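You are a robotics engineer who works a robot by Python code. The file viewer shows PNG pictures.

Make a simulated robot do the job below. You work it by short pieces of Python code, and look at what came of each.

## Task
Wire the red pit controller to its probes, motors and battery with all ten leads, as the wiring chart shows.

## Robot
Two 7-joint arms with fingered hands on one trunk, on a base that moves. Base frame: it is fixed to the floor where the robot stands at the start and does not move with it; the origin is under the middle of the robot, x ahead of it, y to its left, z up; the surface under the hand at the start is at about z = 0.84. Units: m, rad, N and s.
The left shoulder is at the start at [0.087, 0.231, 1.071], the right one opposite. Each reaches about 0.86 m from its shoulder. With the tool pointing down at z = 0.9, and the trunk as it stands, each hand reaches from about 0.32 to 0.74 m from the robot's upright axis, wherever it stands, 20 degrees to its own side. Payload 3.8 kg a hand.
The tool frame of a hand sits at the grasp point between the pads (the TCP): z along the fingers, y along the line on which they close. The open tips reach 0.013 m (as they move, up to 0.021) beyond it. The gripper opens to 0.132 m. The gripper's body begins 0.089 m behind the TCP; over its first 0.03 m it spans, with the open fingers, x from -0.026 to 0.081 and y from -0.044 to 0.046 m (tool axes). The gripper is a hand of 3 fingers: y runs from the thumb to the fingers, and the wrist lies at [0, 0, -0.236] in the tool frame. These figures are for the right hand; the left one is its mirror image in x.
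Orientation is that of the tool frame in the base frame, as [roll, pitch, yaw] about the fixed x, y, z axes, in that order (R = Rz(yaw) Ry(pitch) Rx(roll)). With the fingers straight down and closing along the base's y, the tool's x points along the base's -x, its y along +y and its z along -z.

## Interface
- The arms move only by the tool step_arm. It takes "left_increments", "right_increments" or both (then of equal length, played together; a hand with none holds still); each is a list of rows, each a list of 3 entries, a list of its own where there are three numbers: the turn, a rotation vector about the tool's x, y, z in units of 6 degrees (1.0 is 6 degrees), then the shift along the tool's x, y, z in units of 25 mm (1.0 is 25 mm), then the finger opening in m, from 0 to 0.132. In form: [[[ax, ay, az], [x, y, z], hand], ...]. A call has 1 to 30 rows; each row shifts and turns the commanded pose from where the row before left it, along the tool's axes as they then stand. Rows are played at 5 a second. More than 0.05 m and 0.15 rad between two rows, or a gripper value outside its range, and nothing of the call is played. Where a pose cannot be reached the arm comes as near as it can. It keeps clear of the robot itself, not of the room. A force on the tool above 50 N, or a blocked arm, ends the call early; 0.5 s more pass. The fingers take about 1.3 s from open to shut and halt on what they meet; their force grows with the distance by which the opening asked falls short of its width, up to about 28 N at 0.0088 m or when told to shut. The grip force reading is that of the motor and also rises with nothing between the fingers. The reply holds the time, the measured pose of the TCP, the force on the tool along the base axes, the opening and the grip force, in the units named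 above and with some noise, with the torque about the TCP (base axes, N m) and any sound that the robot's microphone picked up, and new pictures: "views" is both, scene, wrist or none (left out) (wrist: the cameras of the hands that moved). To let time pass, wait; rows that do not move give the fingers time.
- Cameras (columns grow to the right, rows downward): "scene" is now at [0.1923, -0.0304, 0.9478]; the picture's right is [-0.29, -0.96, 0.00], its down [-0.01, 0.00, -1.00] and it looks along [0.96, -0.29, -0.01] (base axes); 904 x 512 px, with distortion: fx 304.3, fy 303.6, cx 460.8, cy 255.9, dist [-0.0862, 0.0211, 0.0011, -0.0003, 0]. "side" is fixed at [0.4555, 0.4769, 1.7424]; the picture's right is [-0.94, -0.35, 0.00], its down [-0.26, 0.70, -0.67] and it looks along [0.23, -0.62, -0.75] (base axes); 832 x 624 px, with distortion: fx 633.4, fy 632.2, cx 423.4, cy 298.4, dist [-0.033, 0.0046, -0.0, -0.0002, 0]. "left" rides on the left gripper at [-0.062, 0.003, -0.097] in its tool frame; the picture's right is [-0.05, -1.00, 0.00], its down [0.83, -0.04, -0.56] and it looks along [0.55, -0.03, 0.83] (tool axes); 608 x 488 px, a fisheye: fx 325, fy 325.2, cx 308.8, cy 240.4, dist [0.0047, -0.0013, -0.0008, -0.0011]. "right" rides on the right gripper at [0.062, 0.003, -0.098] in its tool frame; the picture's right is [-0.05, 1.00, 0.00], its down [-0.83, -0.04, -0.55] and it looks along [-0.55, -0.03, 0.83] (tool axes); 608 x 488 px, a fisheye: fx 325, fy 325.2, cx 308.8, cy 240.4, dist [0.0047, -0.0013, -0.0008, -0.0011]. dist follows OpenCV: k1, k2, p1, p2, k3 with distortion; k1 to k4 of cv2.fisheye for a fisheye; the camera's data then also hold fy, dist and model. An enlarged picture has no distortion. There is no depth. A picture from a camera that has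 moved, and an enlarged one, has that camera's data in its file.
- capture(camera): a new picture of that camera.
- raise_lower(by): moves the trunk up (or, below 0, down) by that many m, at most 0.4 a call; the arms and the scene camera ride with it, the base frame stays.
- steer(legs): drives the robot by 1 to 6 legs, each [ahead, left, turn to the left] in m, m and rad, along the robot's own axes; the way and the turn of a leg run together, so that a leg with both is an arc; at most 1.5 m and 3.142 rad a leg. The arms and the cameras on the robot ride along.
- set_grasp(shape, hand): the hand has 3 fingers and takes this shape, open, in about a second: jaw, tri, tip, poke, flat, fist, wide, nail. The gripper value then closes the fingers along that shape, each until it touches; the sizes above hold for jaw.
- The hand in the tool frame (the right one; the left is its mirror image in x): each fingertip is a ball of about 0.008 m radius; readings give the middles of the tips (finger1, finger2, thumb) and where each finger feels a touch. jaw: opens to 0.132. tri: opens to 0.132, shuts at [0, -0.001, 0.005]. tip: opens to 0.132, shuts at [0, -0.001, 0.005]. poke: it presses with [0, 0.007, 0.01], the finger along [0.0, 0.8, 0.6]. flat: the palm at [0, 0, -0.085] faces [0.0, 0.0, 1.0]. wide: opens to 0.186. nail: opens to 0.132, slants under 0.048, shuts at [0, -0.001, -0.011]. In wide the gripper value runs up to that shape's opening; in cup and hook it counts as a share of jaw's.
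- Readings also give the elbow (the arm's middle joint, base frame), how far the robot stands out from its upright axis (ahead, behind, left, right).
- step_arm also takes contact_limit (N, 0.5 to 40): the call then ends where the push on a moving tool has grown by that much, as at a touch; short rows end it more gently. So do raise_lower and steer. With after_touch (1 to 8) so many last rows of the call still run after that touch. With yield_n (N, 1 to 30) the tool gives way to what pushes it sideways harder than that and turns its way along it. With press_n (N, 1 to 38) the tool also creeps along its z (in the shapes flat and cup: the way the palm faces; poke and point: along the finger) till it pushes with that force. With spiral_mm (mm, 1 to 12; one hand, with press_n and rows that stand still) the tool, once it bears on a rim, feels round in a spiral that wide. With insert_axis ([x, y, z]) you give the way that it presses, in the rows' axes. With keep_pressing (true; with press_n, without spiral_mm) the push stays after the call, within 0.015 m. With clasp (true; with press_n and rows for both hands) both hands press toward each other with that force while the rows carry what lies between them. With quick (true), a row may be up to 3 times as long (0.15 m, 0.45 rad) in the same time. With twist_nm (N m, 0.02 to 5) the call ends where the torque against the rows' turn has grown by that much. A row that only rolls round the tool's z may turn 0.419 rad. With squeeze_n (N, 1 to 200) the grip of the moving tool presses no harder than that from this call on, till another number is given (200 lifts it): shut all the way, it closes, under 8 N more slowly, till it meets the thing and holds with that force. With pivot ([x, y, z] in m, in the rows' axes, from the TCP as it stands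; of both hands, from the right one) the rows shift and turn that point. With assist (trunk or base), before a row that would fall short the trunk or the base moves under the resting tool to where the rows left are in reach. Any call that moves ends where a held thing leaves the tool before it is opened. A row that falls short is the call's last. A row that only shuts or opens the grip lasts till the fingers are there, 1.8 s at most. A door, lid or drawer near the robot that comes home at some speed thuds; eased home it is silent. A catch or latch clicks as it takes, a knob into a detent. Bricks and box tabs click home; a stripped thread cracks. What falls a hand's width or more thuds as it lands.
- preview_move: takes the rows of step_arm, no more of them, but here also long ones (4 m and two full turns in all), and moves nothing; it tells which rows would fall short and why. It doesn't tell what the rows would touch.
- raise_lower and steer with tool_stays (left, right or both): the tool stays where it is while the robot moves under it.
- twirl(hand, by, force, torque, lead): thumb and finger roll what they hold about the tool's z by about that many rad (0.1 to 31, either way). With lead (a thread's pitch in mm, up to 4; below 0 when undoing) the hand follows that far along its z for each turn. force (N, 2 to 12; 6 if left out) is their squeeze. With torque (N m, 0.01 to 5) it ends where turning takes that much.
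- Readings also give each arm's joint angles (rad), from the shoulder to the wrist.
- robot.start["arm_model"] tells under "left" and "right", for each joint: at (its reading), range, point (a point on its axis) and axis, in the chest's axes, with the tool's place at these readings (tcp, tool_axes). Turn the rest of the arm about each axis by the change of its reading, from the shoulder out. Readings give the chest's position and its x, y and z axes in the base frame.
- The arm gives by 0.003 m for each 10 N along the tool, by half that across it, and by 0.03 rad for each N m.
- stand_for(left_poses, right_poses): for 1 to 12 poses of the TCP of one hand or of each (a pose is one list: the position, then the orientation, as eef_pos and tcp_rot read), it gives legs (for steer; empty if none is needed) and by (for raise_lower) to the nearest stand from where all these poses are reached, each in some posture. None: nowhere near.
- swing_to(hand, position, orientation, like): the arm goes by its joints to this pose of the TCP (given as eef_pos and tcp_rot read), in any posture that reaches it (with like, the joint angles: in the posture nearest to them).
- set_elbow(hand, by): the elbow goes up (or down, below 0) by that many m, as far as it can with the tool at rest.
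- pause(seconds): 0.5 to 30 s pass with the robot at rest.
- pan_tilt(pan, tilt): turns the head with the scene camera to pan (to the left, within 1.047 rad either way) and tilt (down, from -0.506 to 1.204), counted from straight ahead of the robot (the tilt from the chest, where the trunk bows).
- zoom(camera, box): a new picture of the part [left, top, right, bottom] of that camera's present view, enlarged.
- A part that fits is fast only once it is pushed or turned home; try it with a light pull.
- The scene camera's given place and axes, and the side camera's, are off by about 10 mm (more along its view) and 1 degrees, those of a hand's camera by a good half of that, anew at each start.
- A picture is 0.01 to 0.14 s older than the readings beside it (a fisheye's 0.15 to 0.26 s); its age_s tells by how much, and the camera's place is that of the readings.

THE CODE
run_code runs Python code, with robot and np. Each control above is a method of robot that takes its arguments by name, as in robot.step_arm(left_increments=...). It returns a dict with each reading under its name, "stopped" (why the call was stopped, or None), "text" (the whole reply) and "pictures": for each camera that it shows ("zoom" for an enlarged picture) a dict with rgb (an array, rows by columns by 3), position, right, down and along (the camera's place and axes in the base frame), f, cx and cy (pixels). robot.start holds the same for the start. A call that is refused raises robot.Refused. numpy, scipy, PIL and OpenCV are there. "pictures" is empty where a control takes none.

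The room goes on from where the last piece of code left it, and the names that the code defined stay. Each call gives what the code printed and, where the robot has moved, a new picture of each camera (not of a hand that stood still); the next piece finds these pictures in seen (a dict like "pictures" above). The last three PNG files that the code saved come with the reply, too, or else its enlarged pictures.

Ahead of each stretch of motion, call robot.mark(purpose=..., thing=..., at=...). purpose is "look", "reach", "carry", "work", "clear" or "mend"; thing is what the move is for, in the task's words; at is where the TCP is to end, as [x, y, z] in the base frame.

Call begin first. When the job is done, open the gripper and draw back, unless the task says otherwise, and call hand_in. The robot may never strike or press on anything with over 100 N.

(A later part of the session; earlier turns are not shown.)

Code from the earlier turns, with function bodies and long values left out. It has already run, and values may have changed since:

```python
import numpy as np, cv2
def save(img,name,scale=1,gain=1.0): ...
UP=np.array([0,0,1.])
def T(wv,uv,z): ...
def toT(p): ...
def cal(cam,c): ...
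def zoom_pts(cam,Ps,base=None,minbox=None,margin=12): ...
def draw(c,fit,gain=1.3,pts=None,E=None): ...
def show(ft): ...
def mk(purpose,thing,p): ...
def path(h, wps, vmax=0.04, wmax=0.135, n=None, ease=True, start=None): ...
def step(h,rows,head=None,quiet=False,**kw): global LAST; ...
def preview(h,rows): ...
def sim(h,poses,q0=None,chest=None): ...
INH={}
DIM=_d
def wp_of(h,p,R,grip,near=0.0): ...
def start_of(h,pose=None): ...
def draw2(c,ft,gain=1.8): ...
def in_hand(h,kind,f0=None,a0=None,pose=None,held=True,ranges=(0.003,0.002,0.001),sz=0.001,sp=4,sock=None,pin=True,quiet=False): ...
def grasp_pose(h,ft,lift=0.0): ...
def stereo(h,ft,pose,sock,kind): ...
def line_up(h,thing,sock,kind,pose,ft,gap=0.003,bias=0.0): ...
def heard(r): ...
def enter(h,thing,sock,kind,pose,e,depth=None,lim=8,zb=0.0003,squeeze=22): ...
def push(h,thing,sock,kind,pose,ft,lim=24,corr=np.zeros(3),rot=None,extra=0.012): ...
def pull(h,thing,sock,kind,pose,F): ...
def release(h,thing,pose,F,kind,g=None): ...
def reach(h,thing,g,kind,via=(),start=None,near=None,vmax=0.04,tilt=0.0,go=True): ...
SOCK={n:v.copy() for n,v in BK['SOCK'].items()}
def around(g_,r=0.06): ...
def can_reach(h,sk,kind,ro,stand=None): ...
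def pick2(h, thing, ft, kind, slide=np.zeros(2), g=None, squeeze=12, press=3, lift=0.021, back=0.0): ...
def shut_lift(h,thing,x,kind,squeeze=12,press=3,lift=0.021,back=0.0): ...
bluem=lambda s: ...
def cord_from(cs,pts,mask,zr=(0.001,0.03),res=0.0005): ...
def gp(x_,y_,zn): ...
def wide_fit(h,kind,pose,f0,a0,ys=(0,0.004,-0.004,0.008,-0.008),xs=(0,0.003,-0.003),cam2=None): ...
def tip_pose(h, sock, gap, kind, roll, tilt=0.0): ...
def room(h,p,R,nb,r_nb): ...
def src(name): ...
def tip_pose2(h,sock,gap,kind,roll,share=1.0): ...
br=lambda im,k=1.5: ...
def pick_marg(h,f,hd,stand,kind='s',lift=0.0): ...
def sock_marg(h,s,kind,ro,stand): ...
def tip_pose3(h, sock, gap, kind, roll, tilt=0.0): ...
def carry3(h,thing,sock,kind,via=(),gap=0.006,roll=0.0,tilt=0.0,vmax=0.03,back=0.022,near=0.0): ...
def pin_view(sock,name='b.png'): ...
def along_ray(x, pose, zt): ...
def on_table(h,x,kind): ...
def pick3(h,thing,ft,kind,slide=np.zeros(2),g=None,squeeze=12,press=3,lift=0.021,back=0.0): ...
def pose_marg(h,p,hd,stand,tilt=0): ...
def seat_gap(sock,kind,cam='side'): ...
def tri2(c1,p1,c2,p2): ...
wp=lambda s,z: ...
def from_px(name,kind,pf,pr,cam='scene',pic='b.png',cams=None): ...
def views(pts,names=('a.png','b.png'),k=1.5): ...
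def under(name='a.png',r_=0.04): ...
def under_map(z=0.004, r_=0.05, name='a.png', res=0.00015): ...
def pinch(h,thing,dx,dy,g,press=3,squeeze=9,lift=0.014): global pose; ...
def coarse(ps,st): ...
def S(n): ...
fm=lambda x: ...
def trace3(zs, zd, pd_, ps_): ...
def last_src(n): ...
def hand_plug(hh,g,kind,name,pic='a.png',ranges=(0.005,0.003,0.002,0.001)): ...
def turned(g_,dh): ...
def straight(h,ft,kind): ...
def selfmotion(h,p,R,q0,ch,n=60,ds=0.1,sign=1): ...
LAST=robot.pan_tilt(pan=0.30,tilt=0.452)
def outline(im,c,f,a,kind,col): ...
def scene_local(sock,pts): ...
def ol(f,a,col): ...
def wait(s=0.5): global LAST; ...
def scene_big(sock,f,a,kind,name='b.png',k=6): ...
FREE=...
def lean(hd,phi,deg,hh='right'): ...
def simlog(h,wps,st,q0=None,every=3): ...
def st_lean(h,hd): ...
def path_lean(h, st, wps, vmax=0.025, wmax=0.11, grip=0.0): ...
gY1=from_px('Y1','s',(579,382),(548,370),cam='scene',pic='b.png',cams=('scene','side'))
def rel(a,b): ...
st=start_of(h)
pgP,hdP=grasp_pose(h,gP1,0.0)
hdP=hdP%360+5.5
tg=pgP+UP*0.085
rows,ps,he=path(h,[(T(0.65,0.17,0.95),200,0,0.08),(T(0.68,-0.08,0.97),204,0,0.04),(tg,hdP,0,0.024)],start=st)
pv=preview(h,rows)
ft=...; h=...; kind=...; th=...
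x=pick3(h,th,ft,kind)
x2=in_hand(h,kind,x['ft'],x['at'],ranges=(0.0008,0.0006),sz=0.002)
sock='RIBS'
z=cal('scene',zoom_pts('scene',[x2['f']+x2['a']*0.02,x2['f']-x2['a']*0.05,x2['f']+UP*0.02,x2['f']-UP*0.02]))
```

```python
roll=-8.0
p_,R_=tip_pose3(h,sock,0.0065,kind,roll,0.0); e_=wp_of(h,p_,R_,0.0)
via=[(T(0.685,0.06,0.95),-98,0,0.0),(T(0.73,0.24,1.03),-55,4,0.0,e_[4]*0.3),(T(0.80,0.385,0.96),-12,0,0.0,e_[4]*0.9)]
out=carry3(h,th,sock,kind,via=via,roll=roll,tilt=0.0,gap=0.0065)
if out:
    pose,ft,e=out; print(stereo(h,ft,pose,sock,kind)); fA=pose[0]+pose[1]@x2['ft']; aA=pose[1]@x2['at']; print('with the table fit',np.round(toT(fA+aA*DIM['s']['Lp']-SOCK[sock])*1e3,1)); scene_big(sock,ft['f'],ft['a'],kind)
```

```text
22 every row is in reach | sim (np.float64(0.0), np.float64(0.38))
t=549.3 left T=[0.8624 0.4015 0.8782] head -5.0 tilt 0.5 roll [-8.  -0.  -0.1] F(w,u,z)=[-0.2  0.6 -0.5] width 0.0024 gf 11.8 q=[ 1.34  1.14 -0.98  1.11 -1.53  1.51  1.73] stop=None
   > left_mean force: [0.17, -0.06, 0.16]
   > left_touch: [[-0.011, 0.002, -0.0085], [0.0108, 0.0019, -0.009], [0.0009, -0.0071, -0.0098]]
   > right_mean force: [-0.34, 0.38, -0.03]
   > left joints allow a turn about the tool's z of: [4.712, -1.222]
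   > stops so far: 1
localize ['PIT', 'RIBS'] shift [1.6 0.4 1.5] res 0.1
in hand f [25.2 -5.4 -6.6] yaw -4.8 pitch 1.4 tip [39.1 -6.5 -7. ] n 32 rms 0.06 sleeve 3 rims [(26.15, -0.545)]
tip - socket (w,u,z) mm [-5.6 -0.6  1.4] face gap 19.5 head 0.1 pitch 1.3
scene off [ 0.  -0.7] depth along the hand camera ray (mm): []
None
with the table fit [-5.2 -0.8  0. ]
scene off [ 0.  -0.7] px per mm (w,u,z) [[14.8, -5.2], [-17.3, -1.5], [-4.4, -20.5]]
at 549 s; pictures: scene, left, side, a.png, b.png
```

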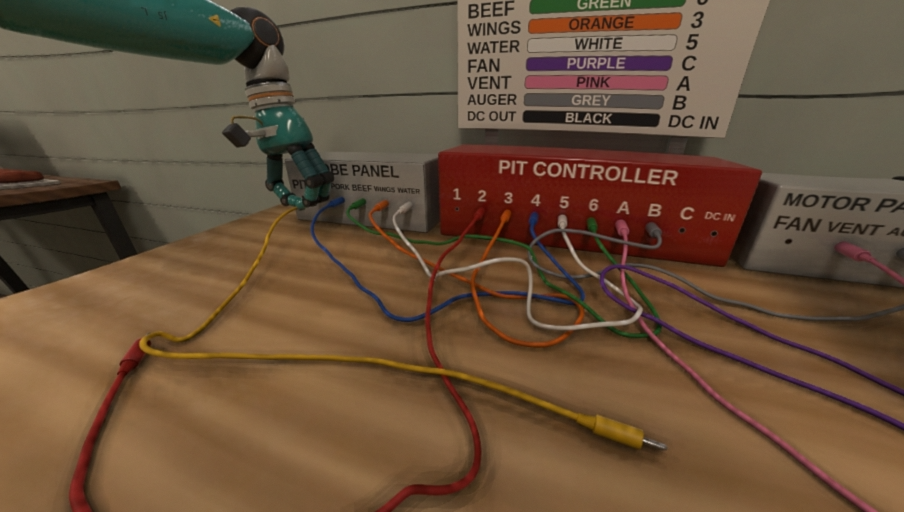

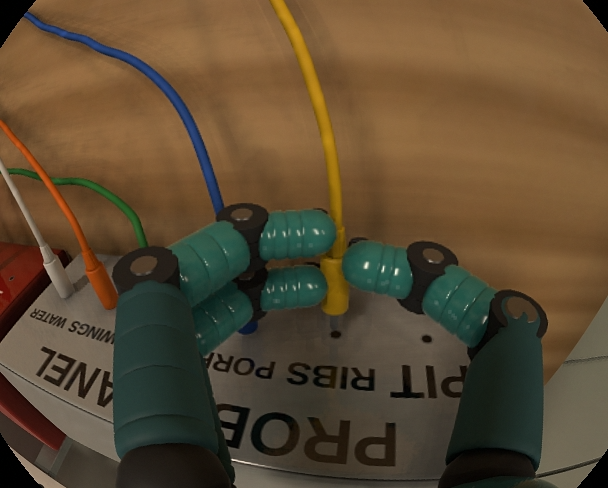

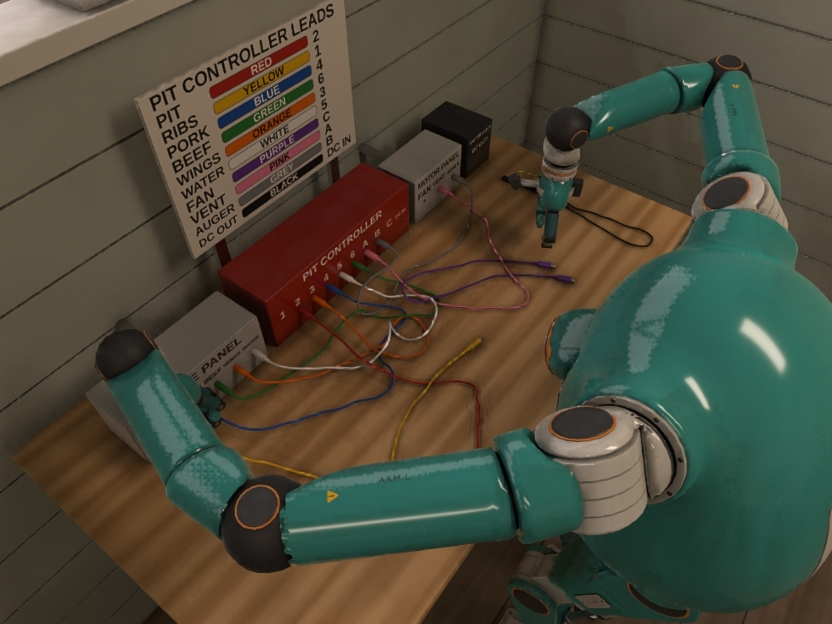

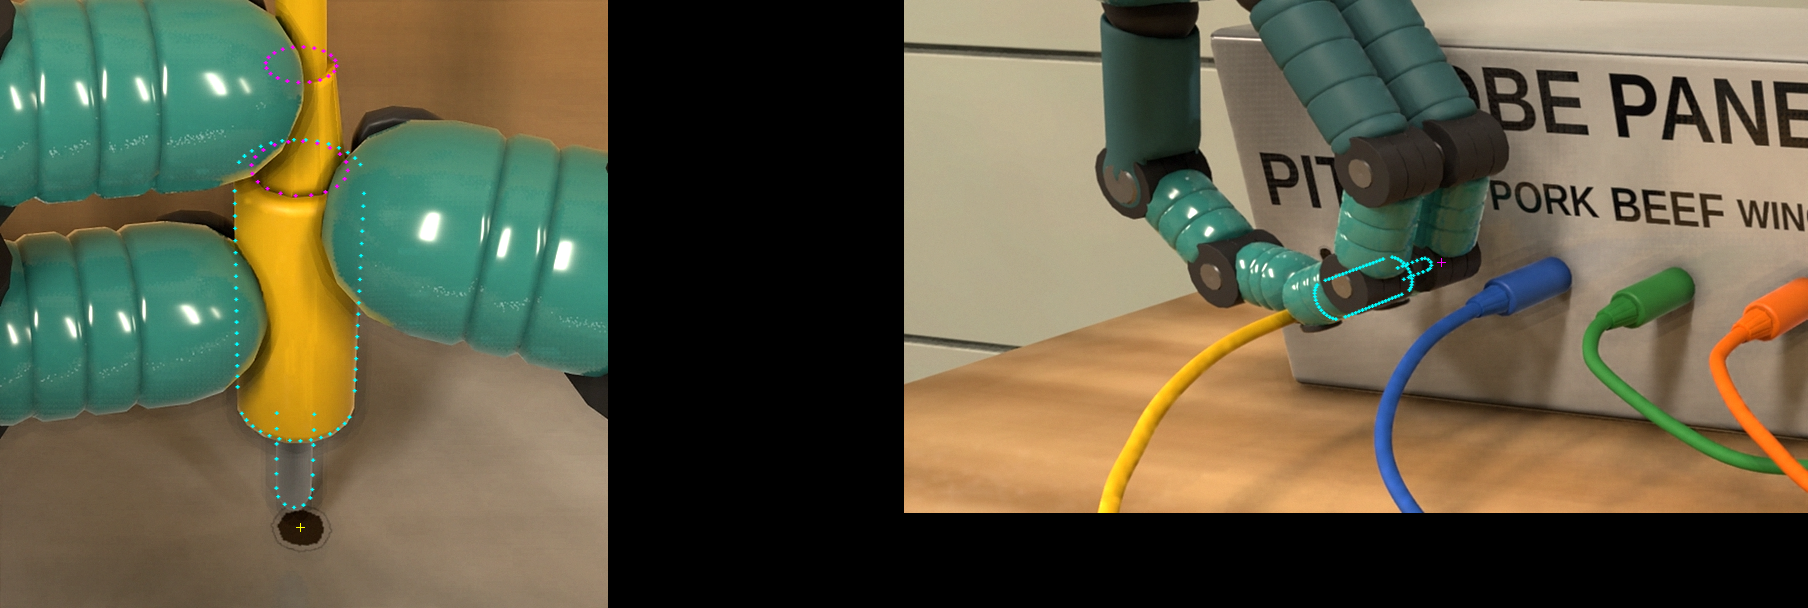

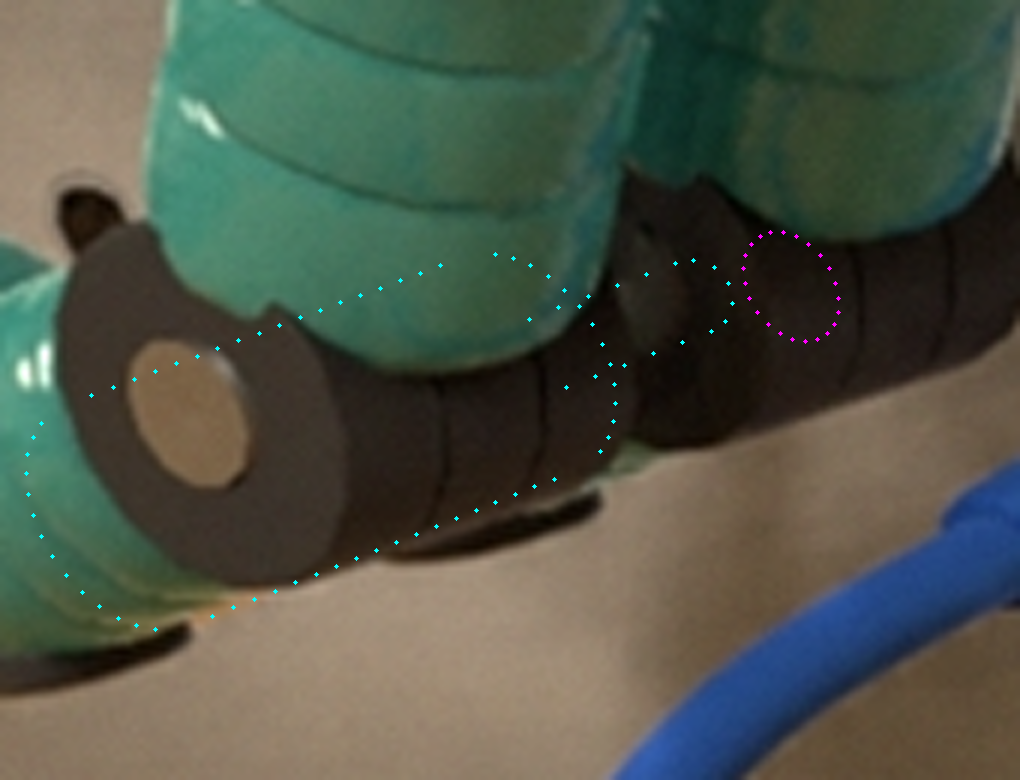

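```python
e=np.array([-0.0055,-0.00065,0.0009])
pose,ft,e,F=enter(h,th,sock,kind,pose,e,zb=0.0002,squeeze=18); print(LAST['left_width'],LAST['left_touch'])
```

```text
entered: F [-3.   0.3 -1.4] tq [-0.02 -0.01  0.04] gf 18.1 [] 
localize [] shift [0. 0. 0.] res 0.0
in hand f [22.7 -4.7 -8.6] yaw -8.1 pitch 2.5 tip [36.5 -6.6 -9.2] n 15 rms 0.06 sleeve 5 rims [(26.15, -0.203)]
tip - socket (w,u,z) mm [2.9 0.2 0.1] face gap 11.0 head 3.5 pitch 1.7
0.0003 [[-0.0095, 0.0003, -0.0049], [0.0095, 0.0026, -0.0082], [0.0009, -0.0063, -0.0086]]
at 551 s; pictures: scene, left, side, a.png
```

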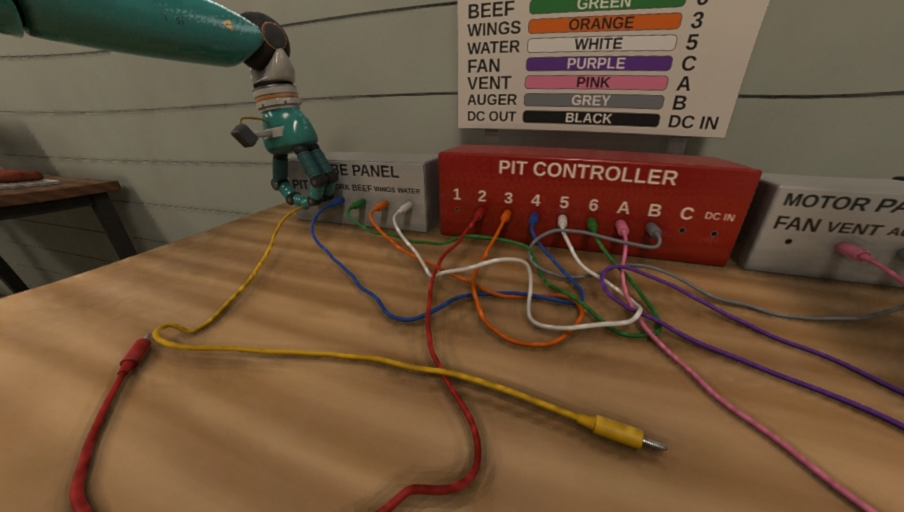

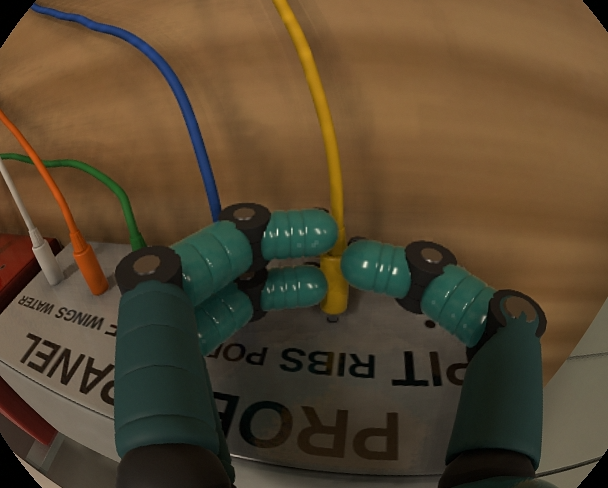

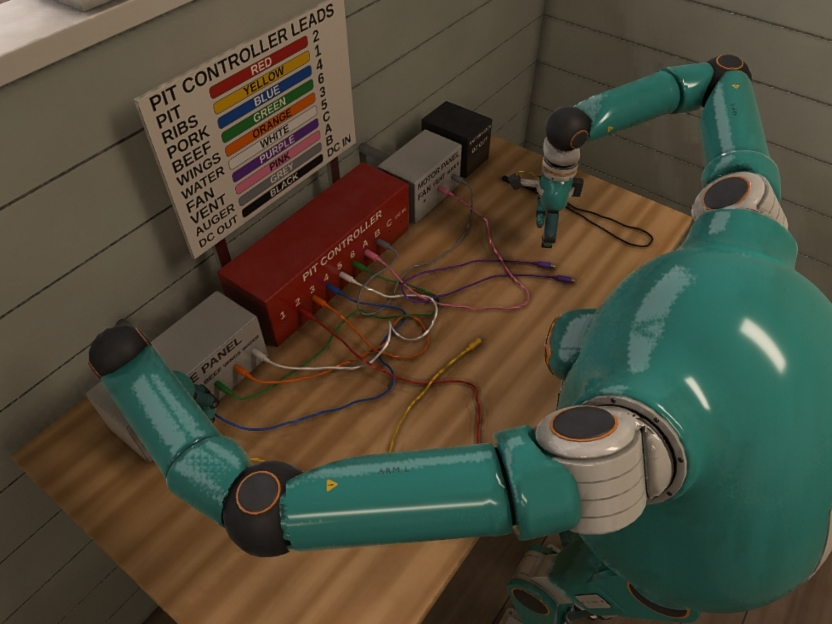

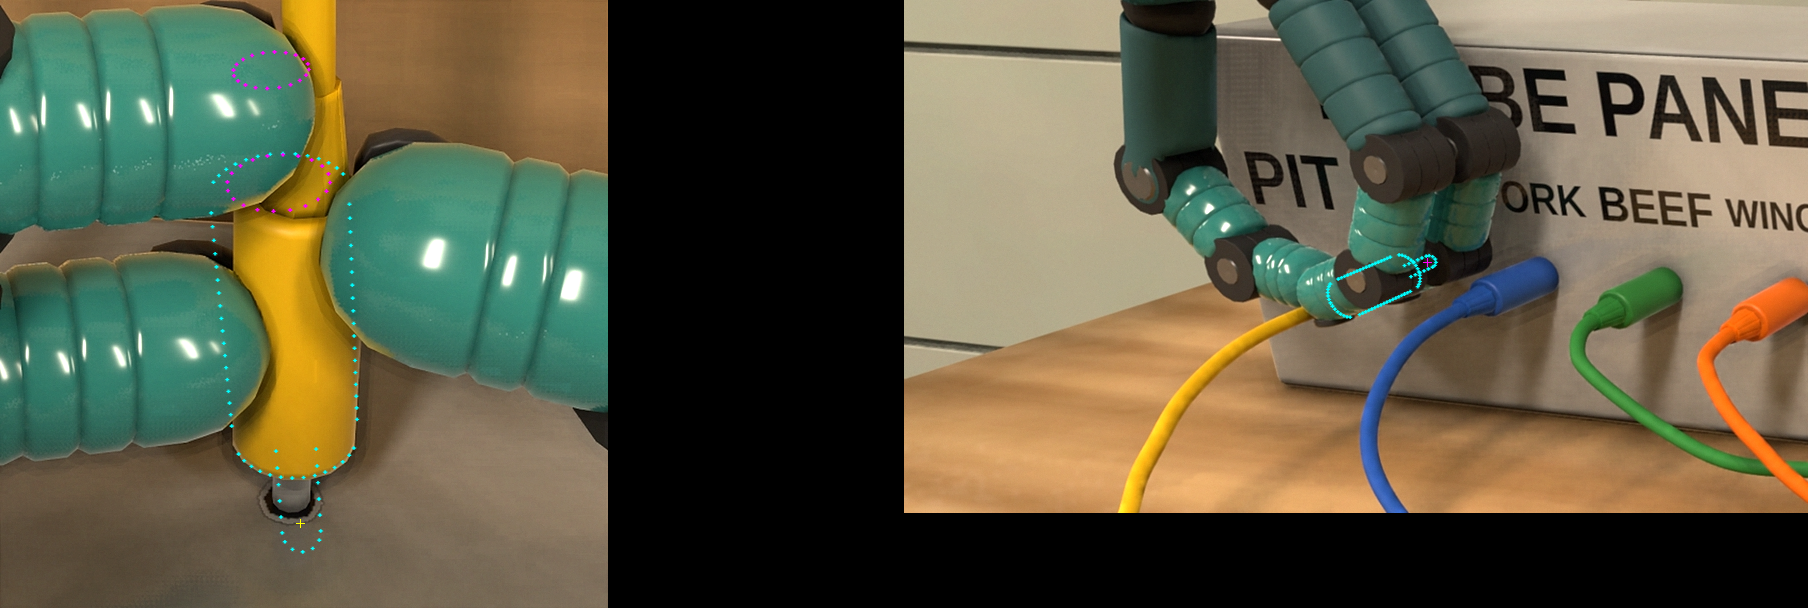

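```python
INH[h]=(np.array([0.0245,-0.0054,-0.0066]),x2['at'])
pose,ft,F,hd=push(h,th,sock,kind,pose,ft,lim=20,corr=-UP*0.0002)
if hd:
    ok,pose,F=pull(h,th,sock,kind,pose,F); print(ok)
```

```text
pushed: F [-4.5  1.3  1.3] tq [0.01 0.02 0.09] gf 18.0 ['heard: snap'] stopped in row 10 (left hand): the force on the tool changed [[-0.0104, 0.0003, -0.0058], [0.0112, 0.0018, -0.0074], [0.0017, -0.0067, -0.0069]]
localize [] shift [0. 0. 0.] res 0.0
in hand f [21.6 -4.7 -7.1] yaw -4.2 pitch 1.6 tip [35.4 -5.7 -7.5] n 18 rms 0.13 sleeve 5 rims [(26.15, -0.601), (36.05, -0.013)]
tip - socket (w,u,z) mm [11.5 -0.9  0.2] face gap 2.4 head -0.3 pitch 1.2
pull F [ 3.7  1.7 -0.4] gap 1.6 []
False
at 554 s; pictures: scene, left, side, a.png
```

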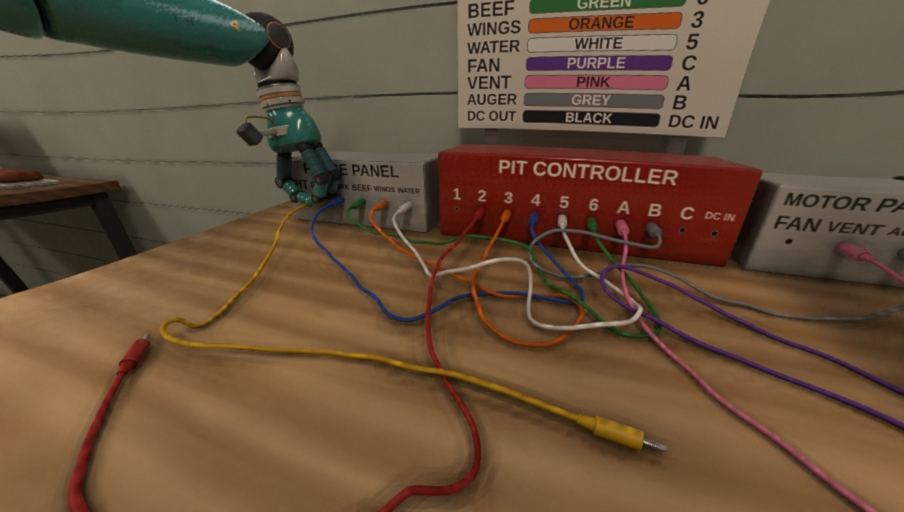

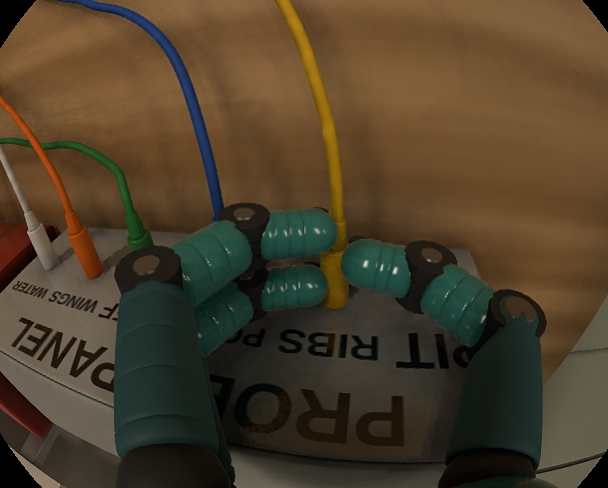

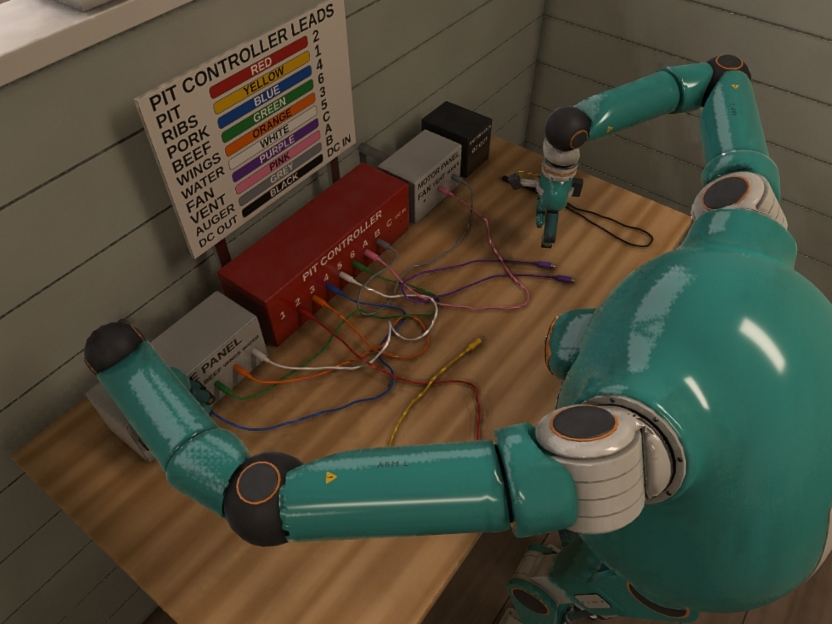

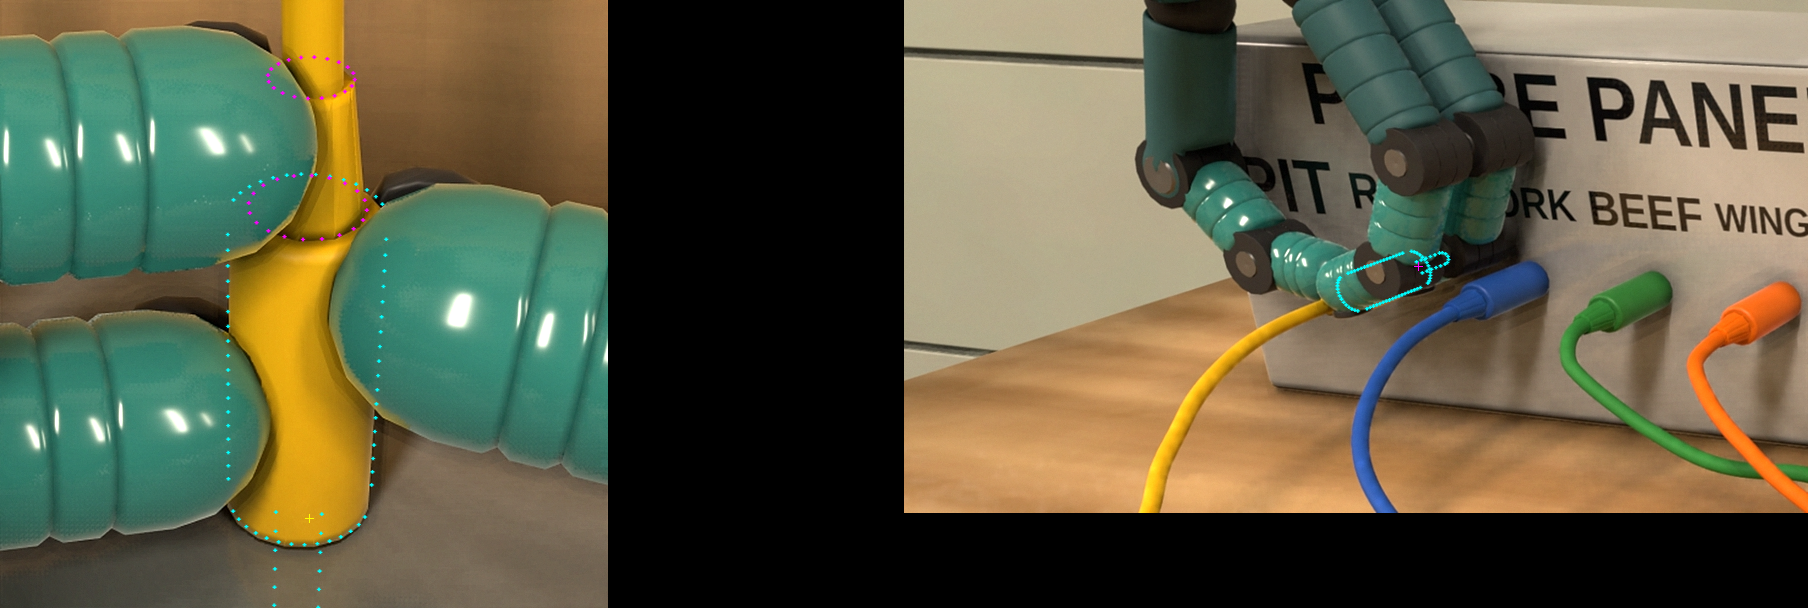

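```python
gY2=from_px('Y2','s',(640,440),(595,426),cam='scene',pic='b.png',cams=('scene','side'))
st,up=release(h,th,pose,F,kind,g=0.016)
FREE=[n for n in FREE if n!='RIBS']
ft=reach(h,th,gY2,kind,via=[up,(T(0.83,0.37,0.96),-12,0,0.022,st[4]*0.5),(T(0.72,0.17,0.98),-60,0,0.022),(T(0.635,0.015,0.91),-103,0,0.022)],start=st,near=-100)
if ft is not None: ft=on_table(h,ft,kind); print(seat_gap('RIBS','s')[:3],seat_gap('PORK','s')[:3])
```

```text
Y2 f(T)=[ 0.6274 -0.0325  0.8454] head -99.1 pitch -0.0 n=102 rms=0.10
released, width 0.0148 [] None
18 every row is in reach | sim (np.float64(0.0), np.float64(0.4))
t=559.1 left T=[ 0.6306 -0.0081  0.8509] head -101.5 tilt -0.2 roll [-0.  0.  0.] F(w,u,z)=[0.1 0.  0.1] width 0.0205 gf 0.0 q=[ 1.52  0.49 -1.25  1.94 -1.83  1.63  1.53] stop=None
   > left joints allow a turn about the tool's z of: [4.538, -1.571]
   > stops so far: 1
in hand f [23.6 -3.8  5.4] yaw -2.5 pitch -0.6 tip [37.5 -4.4  5.6] n 60 rms 0.04 sleeve 10 rims [(26.15, -0.429), (36.1, -0.031)]
f(T)=[ 0.6296 -0.0318  0.8445] head -99.1 pitch -0.8 n=60 rms=0.04
on table: f [23.1 -3.7  4.7]
(array([-3. , -2.3, -0.1]), 0.08, 48) (array([-2.5, -2.2, -0.1]), 0.12, 48)
at 559 s; pictures: scene, left, side, b.png, a.png
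```

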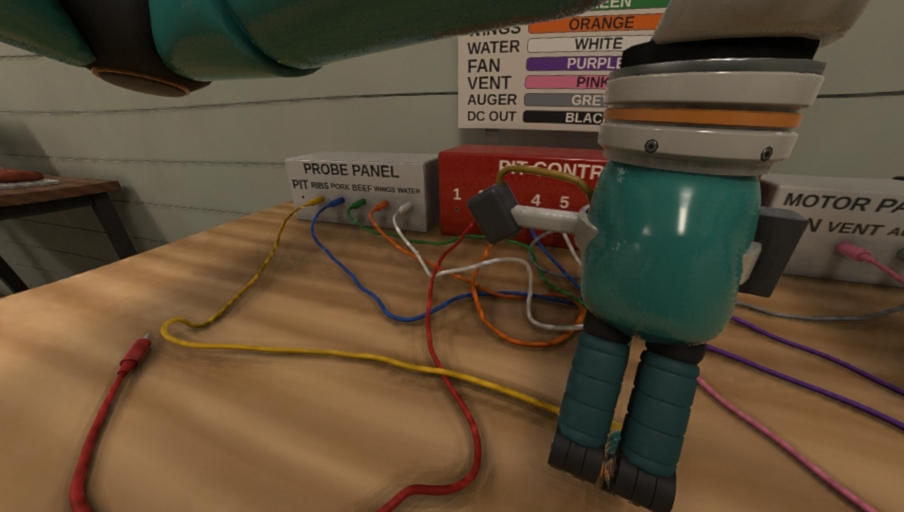

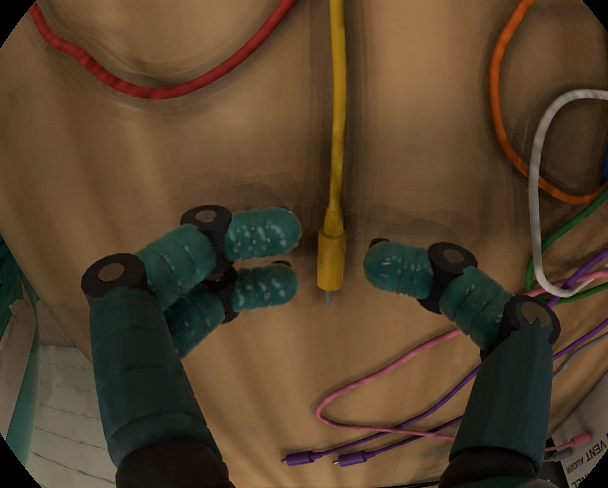

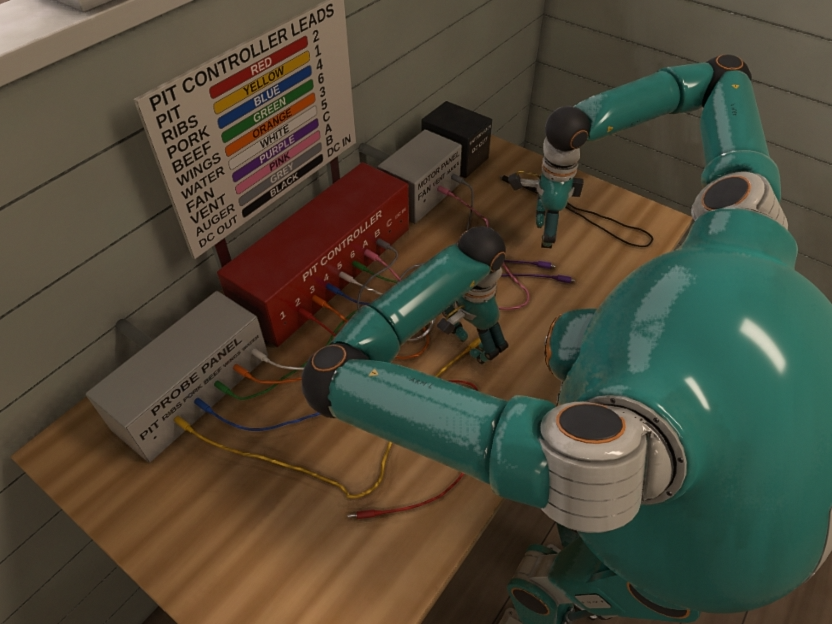

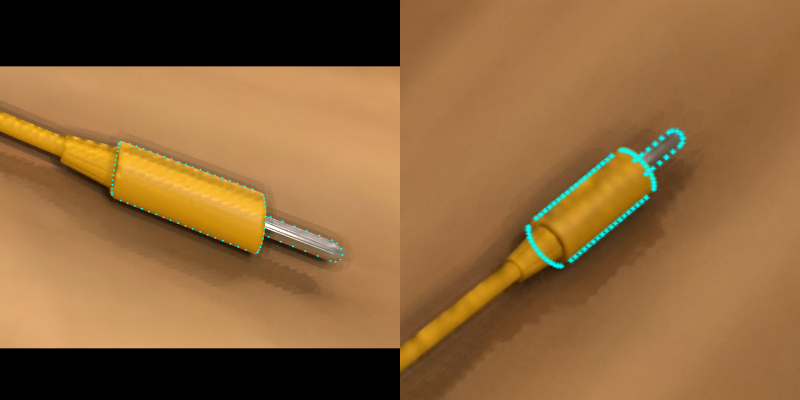

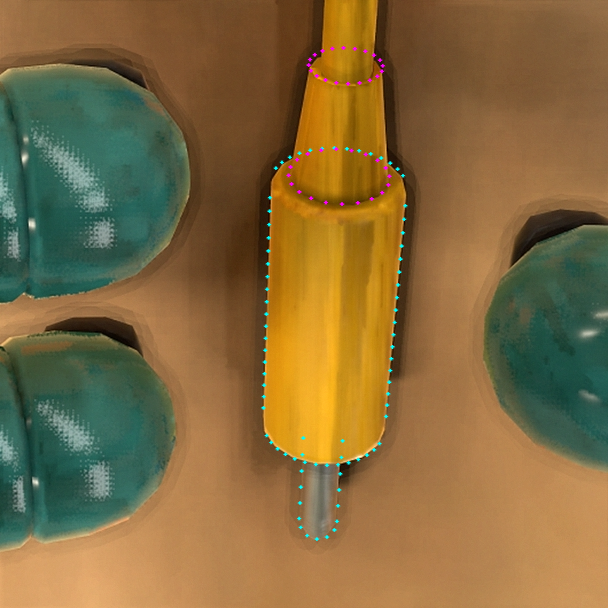

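```python
f2=dict(ft); f2['ft']=ft['ft']+np.array([0.0012,0,0])
x=pick3(h,th,f2,kind); print(x['ok'],show(x))
x2=in_hand(h,kind,x['ft'],x['at'],ranges=(0.0008,0.0006),sz=0.002); INH[h]=(x2['ft'],x2['at']); sock='1'
for rl in (-10,-12.5): print(rl,room(h,*tip_pose3(h,sock,-0.0139,kind,rl),'2',0.0055))
```

```text
down T [ 0.6311 -0.0098  0.8376] F [0.1 0.  5. ] [[-0.0116, 0.0172, -0.0025], [0.0111, 0.0163, -0.0028], [-0.0006, -0.0185, -0.003]] None
in hand f [22.1 -2.4 -9. ] yaw -2.5 pitch -0.6 tip [36.  -3.  -8.9] n 58 rms 0.04 sleeve 10 rims [(26.15, -0.412), (36.1, -0.032)]
ahead of the grip point by 0.5 mm
shut: width 0.0064 gf 12.3 [[-0.0112, 0.0047, -0.0077], [0.0109, 0.0065, -0.0084], [0.0, -0.0062, -0.0093]]
lifted: width 0.0051 gf 12.3 F [0.2 0.2 0.2]
in hand f [23.7 -3.2 -7.5] yaw -3.0 pitch 0.1 n 34 rms 0.06
True f(T)=[ 0.6284 -0.0332  0.8639] head -98.5 pitch 0.1 n=34 rms=0.06
in hand f [23.6 -3.2 -7.4] yaw -3.0 pitch 0.1 tip [37.5 -3.9 -7.4] n 34 rms 0.09 sleeve 3 rims [(26.15, -0.485)]
-10 [np.float64(4.0), np.float64(4.1), np.float64(4.5), np.float64(57.3), np.float64(47.5)]
-12.5 [np.float64(5.6), np.float64(5.3), np.float64(6.0), np.float64(57.4), np.float64(47.6)]
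at 563 s; pictures: scene, left, side, a.png
```

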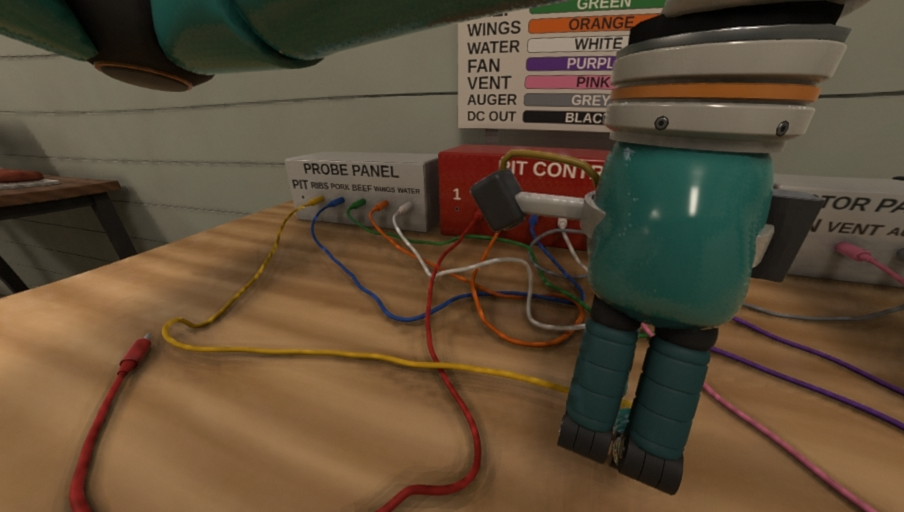

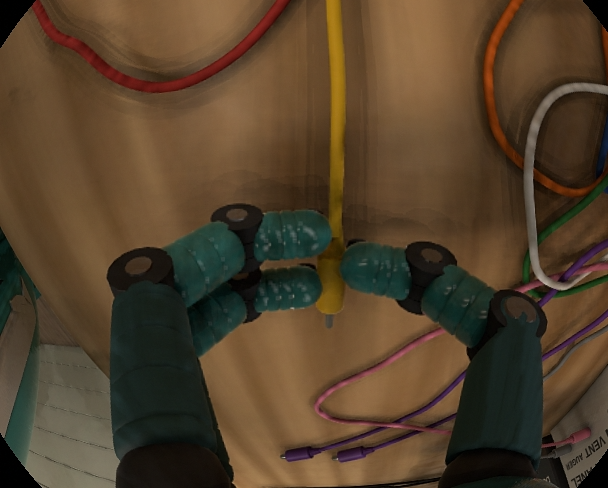

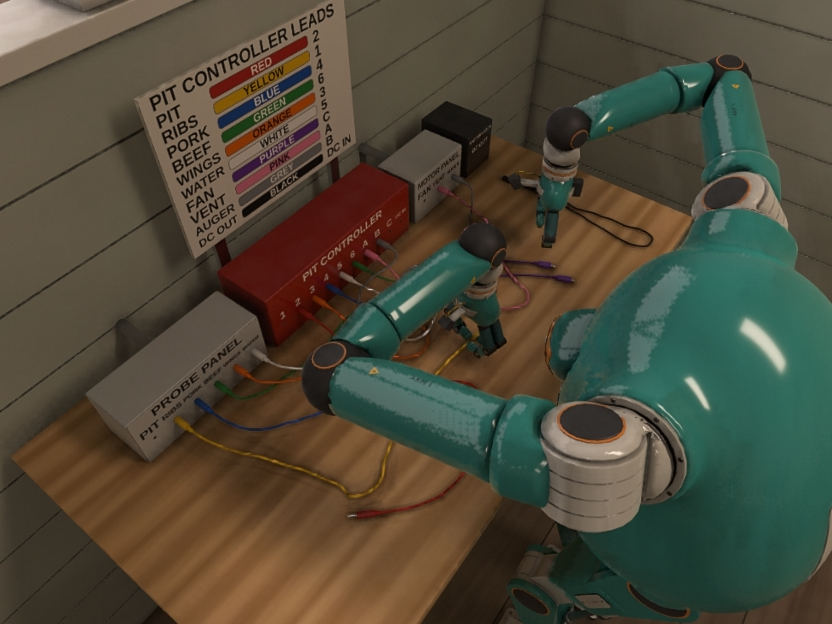

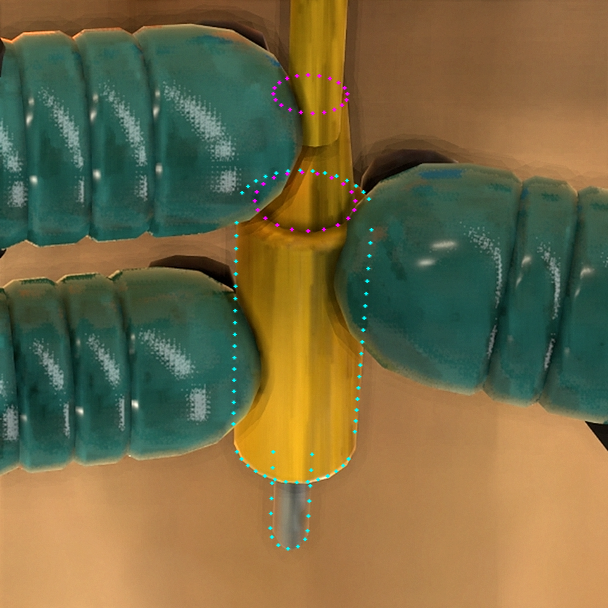

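```python
roll=-11.0
p_,R_=tip_pose3(h,sock,0.008,kind,roll,0.0); e_=wp_of(h,p_,R_,0.0)
via=[(T(0.645,0.01,0.93),-90,0,0.0),(T(0.72,0.09,0.985),-45,0,0.0,e_[4]*0.4),(T(0.81,0.155,0.945),-8,0,0.0,e_[4]*0.9)]
def report(sock,kind,pose,ft,x2):
    fA=pose[0]+pose[1]@x2['ft']; aA=pose[1]@x2['at']; print('with the table fit',np.round(toT(fA+aA*DIM[kind]['Lp']-SOCK[sock])*1e3,1)); scene_big(sock,ft['f'],ft['a'],kind)
out=carry3(h,th,sock,kind,via=via,roll=roll,tilt=0.0,gap=0.008)
if out:
    pose,ft,e=out; report(sock,kind,pose,ft,x2)
```

```text
18 every row is in reach | sim (np.float64(0.0), np.float64(0.4))
t=566.9 left T=[0.8655 0.1626 0.8791] head -2.8 tilt 0.7 roll [-11.2  -0.   -0.1] F(w,u,z)=[-0.1 -0.3  0.7] width 0.0050 gf 12.0 q=[ 1.48  0.82 -1.06  1.3  -1.6   1.45  2.27] stop=None
   > left_mean force: [0.27, 0.37, -0.4]
   > left_touch: [[-0.0114, 0.0025, -0.0099], [0.0115, 0.0042, -0.0095], [-0.0003, -0.0039, -0.0111]]
   > right_mean force: [0.06, 0.48, 0.08]
   > left joints allow a turn about the tool's z of: [5.236, -0.698]
   > stops so far: 1
localize [] shift [0. 0. 0.] res 0.0
in hand f [23.4 -3.1 -7.8] yaw -3.0 pitch 0.5 tip [37.3 -3.8 -7.9] n 31 rms 0.02 sleeve 3 rims [(26.1, -0.544), (36.15, -0.025)]
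tip - socket (w,u,z) mm [-6.5 -0.5  1.6] face gap 20.4 head 0.3 pitch 0.7
with the table fit [-6.2 -0.5  1.1]
scene off [ 0.  -0.8] px per mm (w,u,z) [[7.8, -7.2], [-24.0, -2.1], [-0.3, -24.4]]
at 567 s; pictures: scene, left, side, a.png, b.png
```

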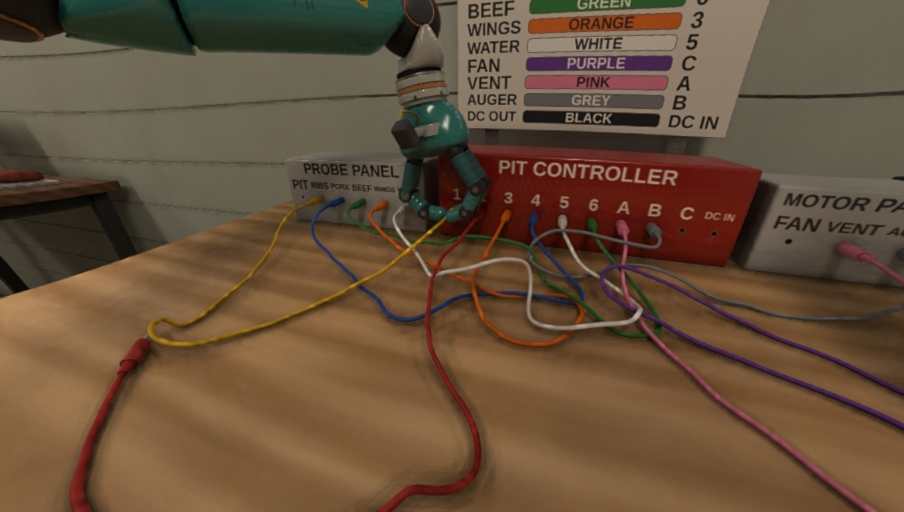

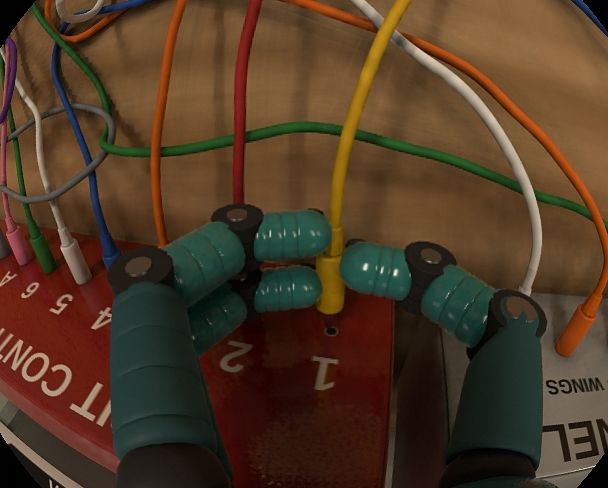

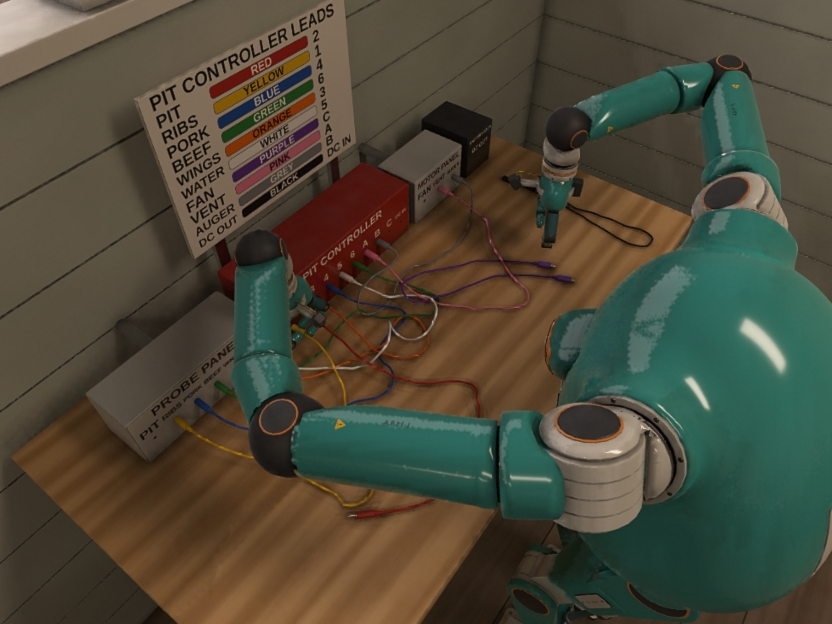

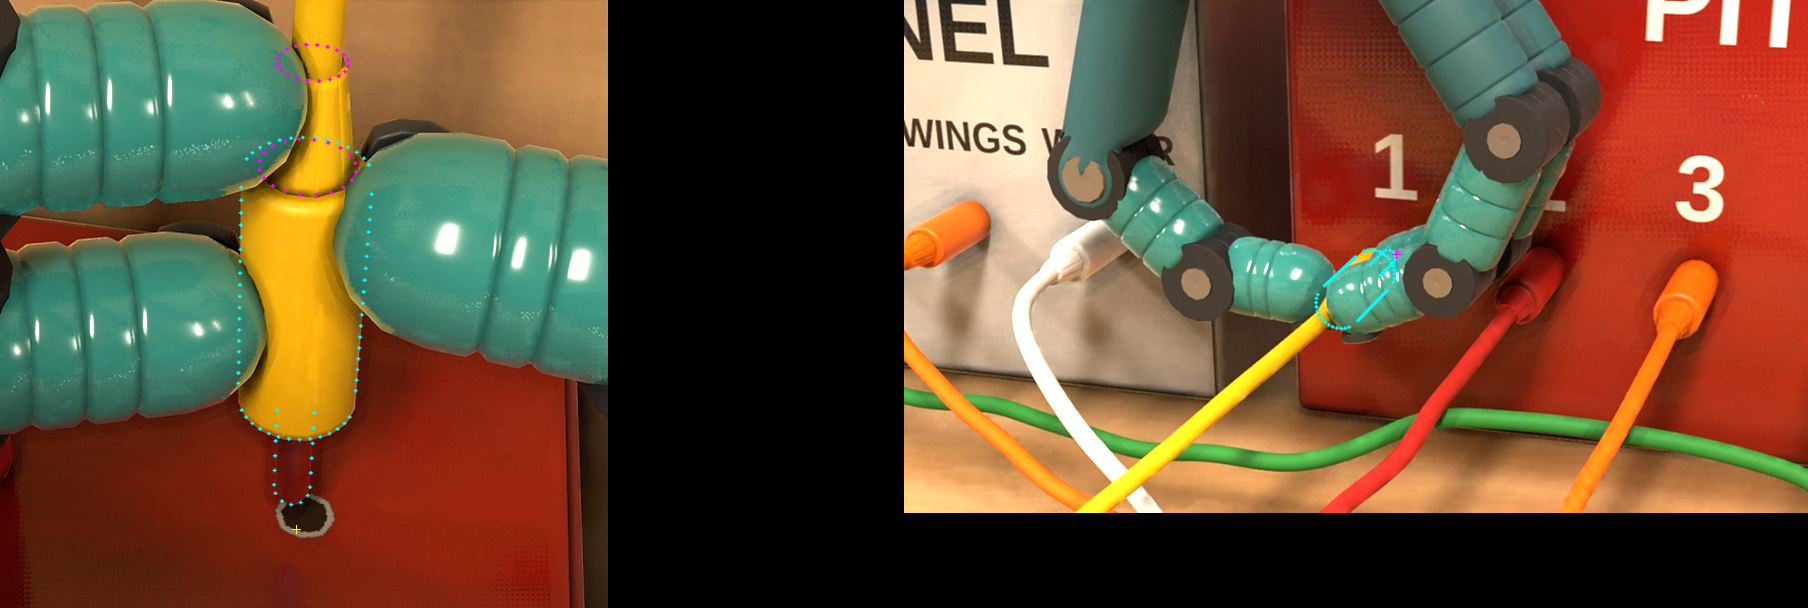

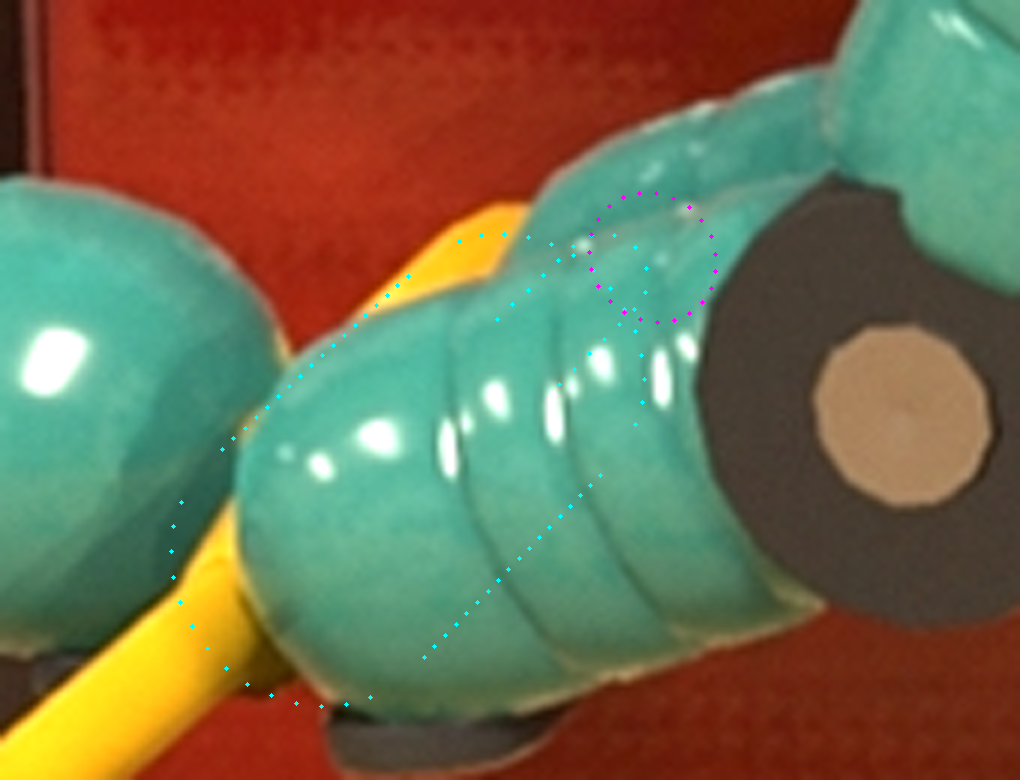

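```python
fB=dict(ft); fB['f']=ft['f']+T(0.00095,-0.0006,0.001)
pose,ft,e=line_up(h,th,sock,kind,pose,fB,gap=0.0045,bias=0.0002); report(sock,kind,pose,ft,x2)
```

```text
localize ['1'] shift [ 0.7 -0.4  0.9] res 0.0
in hand f [23.4 -3.1 -7.8] yaw -3.0 pitch 0.6 tip [37.3 -3.8 -8. ] n 31 rms 0.02 sleeve 3 rims [(26.1, -0.557), (36.15, -0.021)]
tip - socket (w,u,z) mm [-5.4  0.1 -0.3] face gap 19.3 head -0.2 pitch -0.1
with the table fit [-5.1  0.1 -0.8]
scene off [ 0.1 -0.7] px per mm (w,u,z) [[7.8, -7.3], [-23.9, -2.1], [-0.3, -24.3]]
at 568 s; pictures: scene, side, a.png, b.png
```

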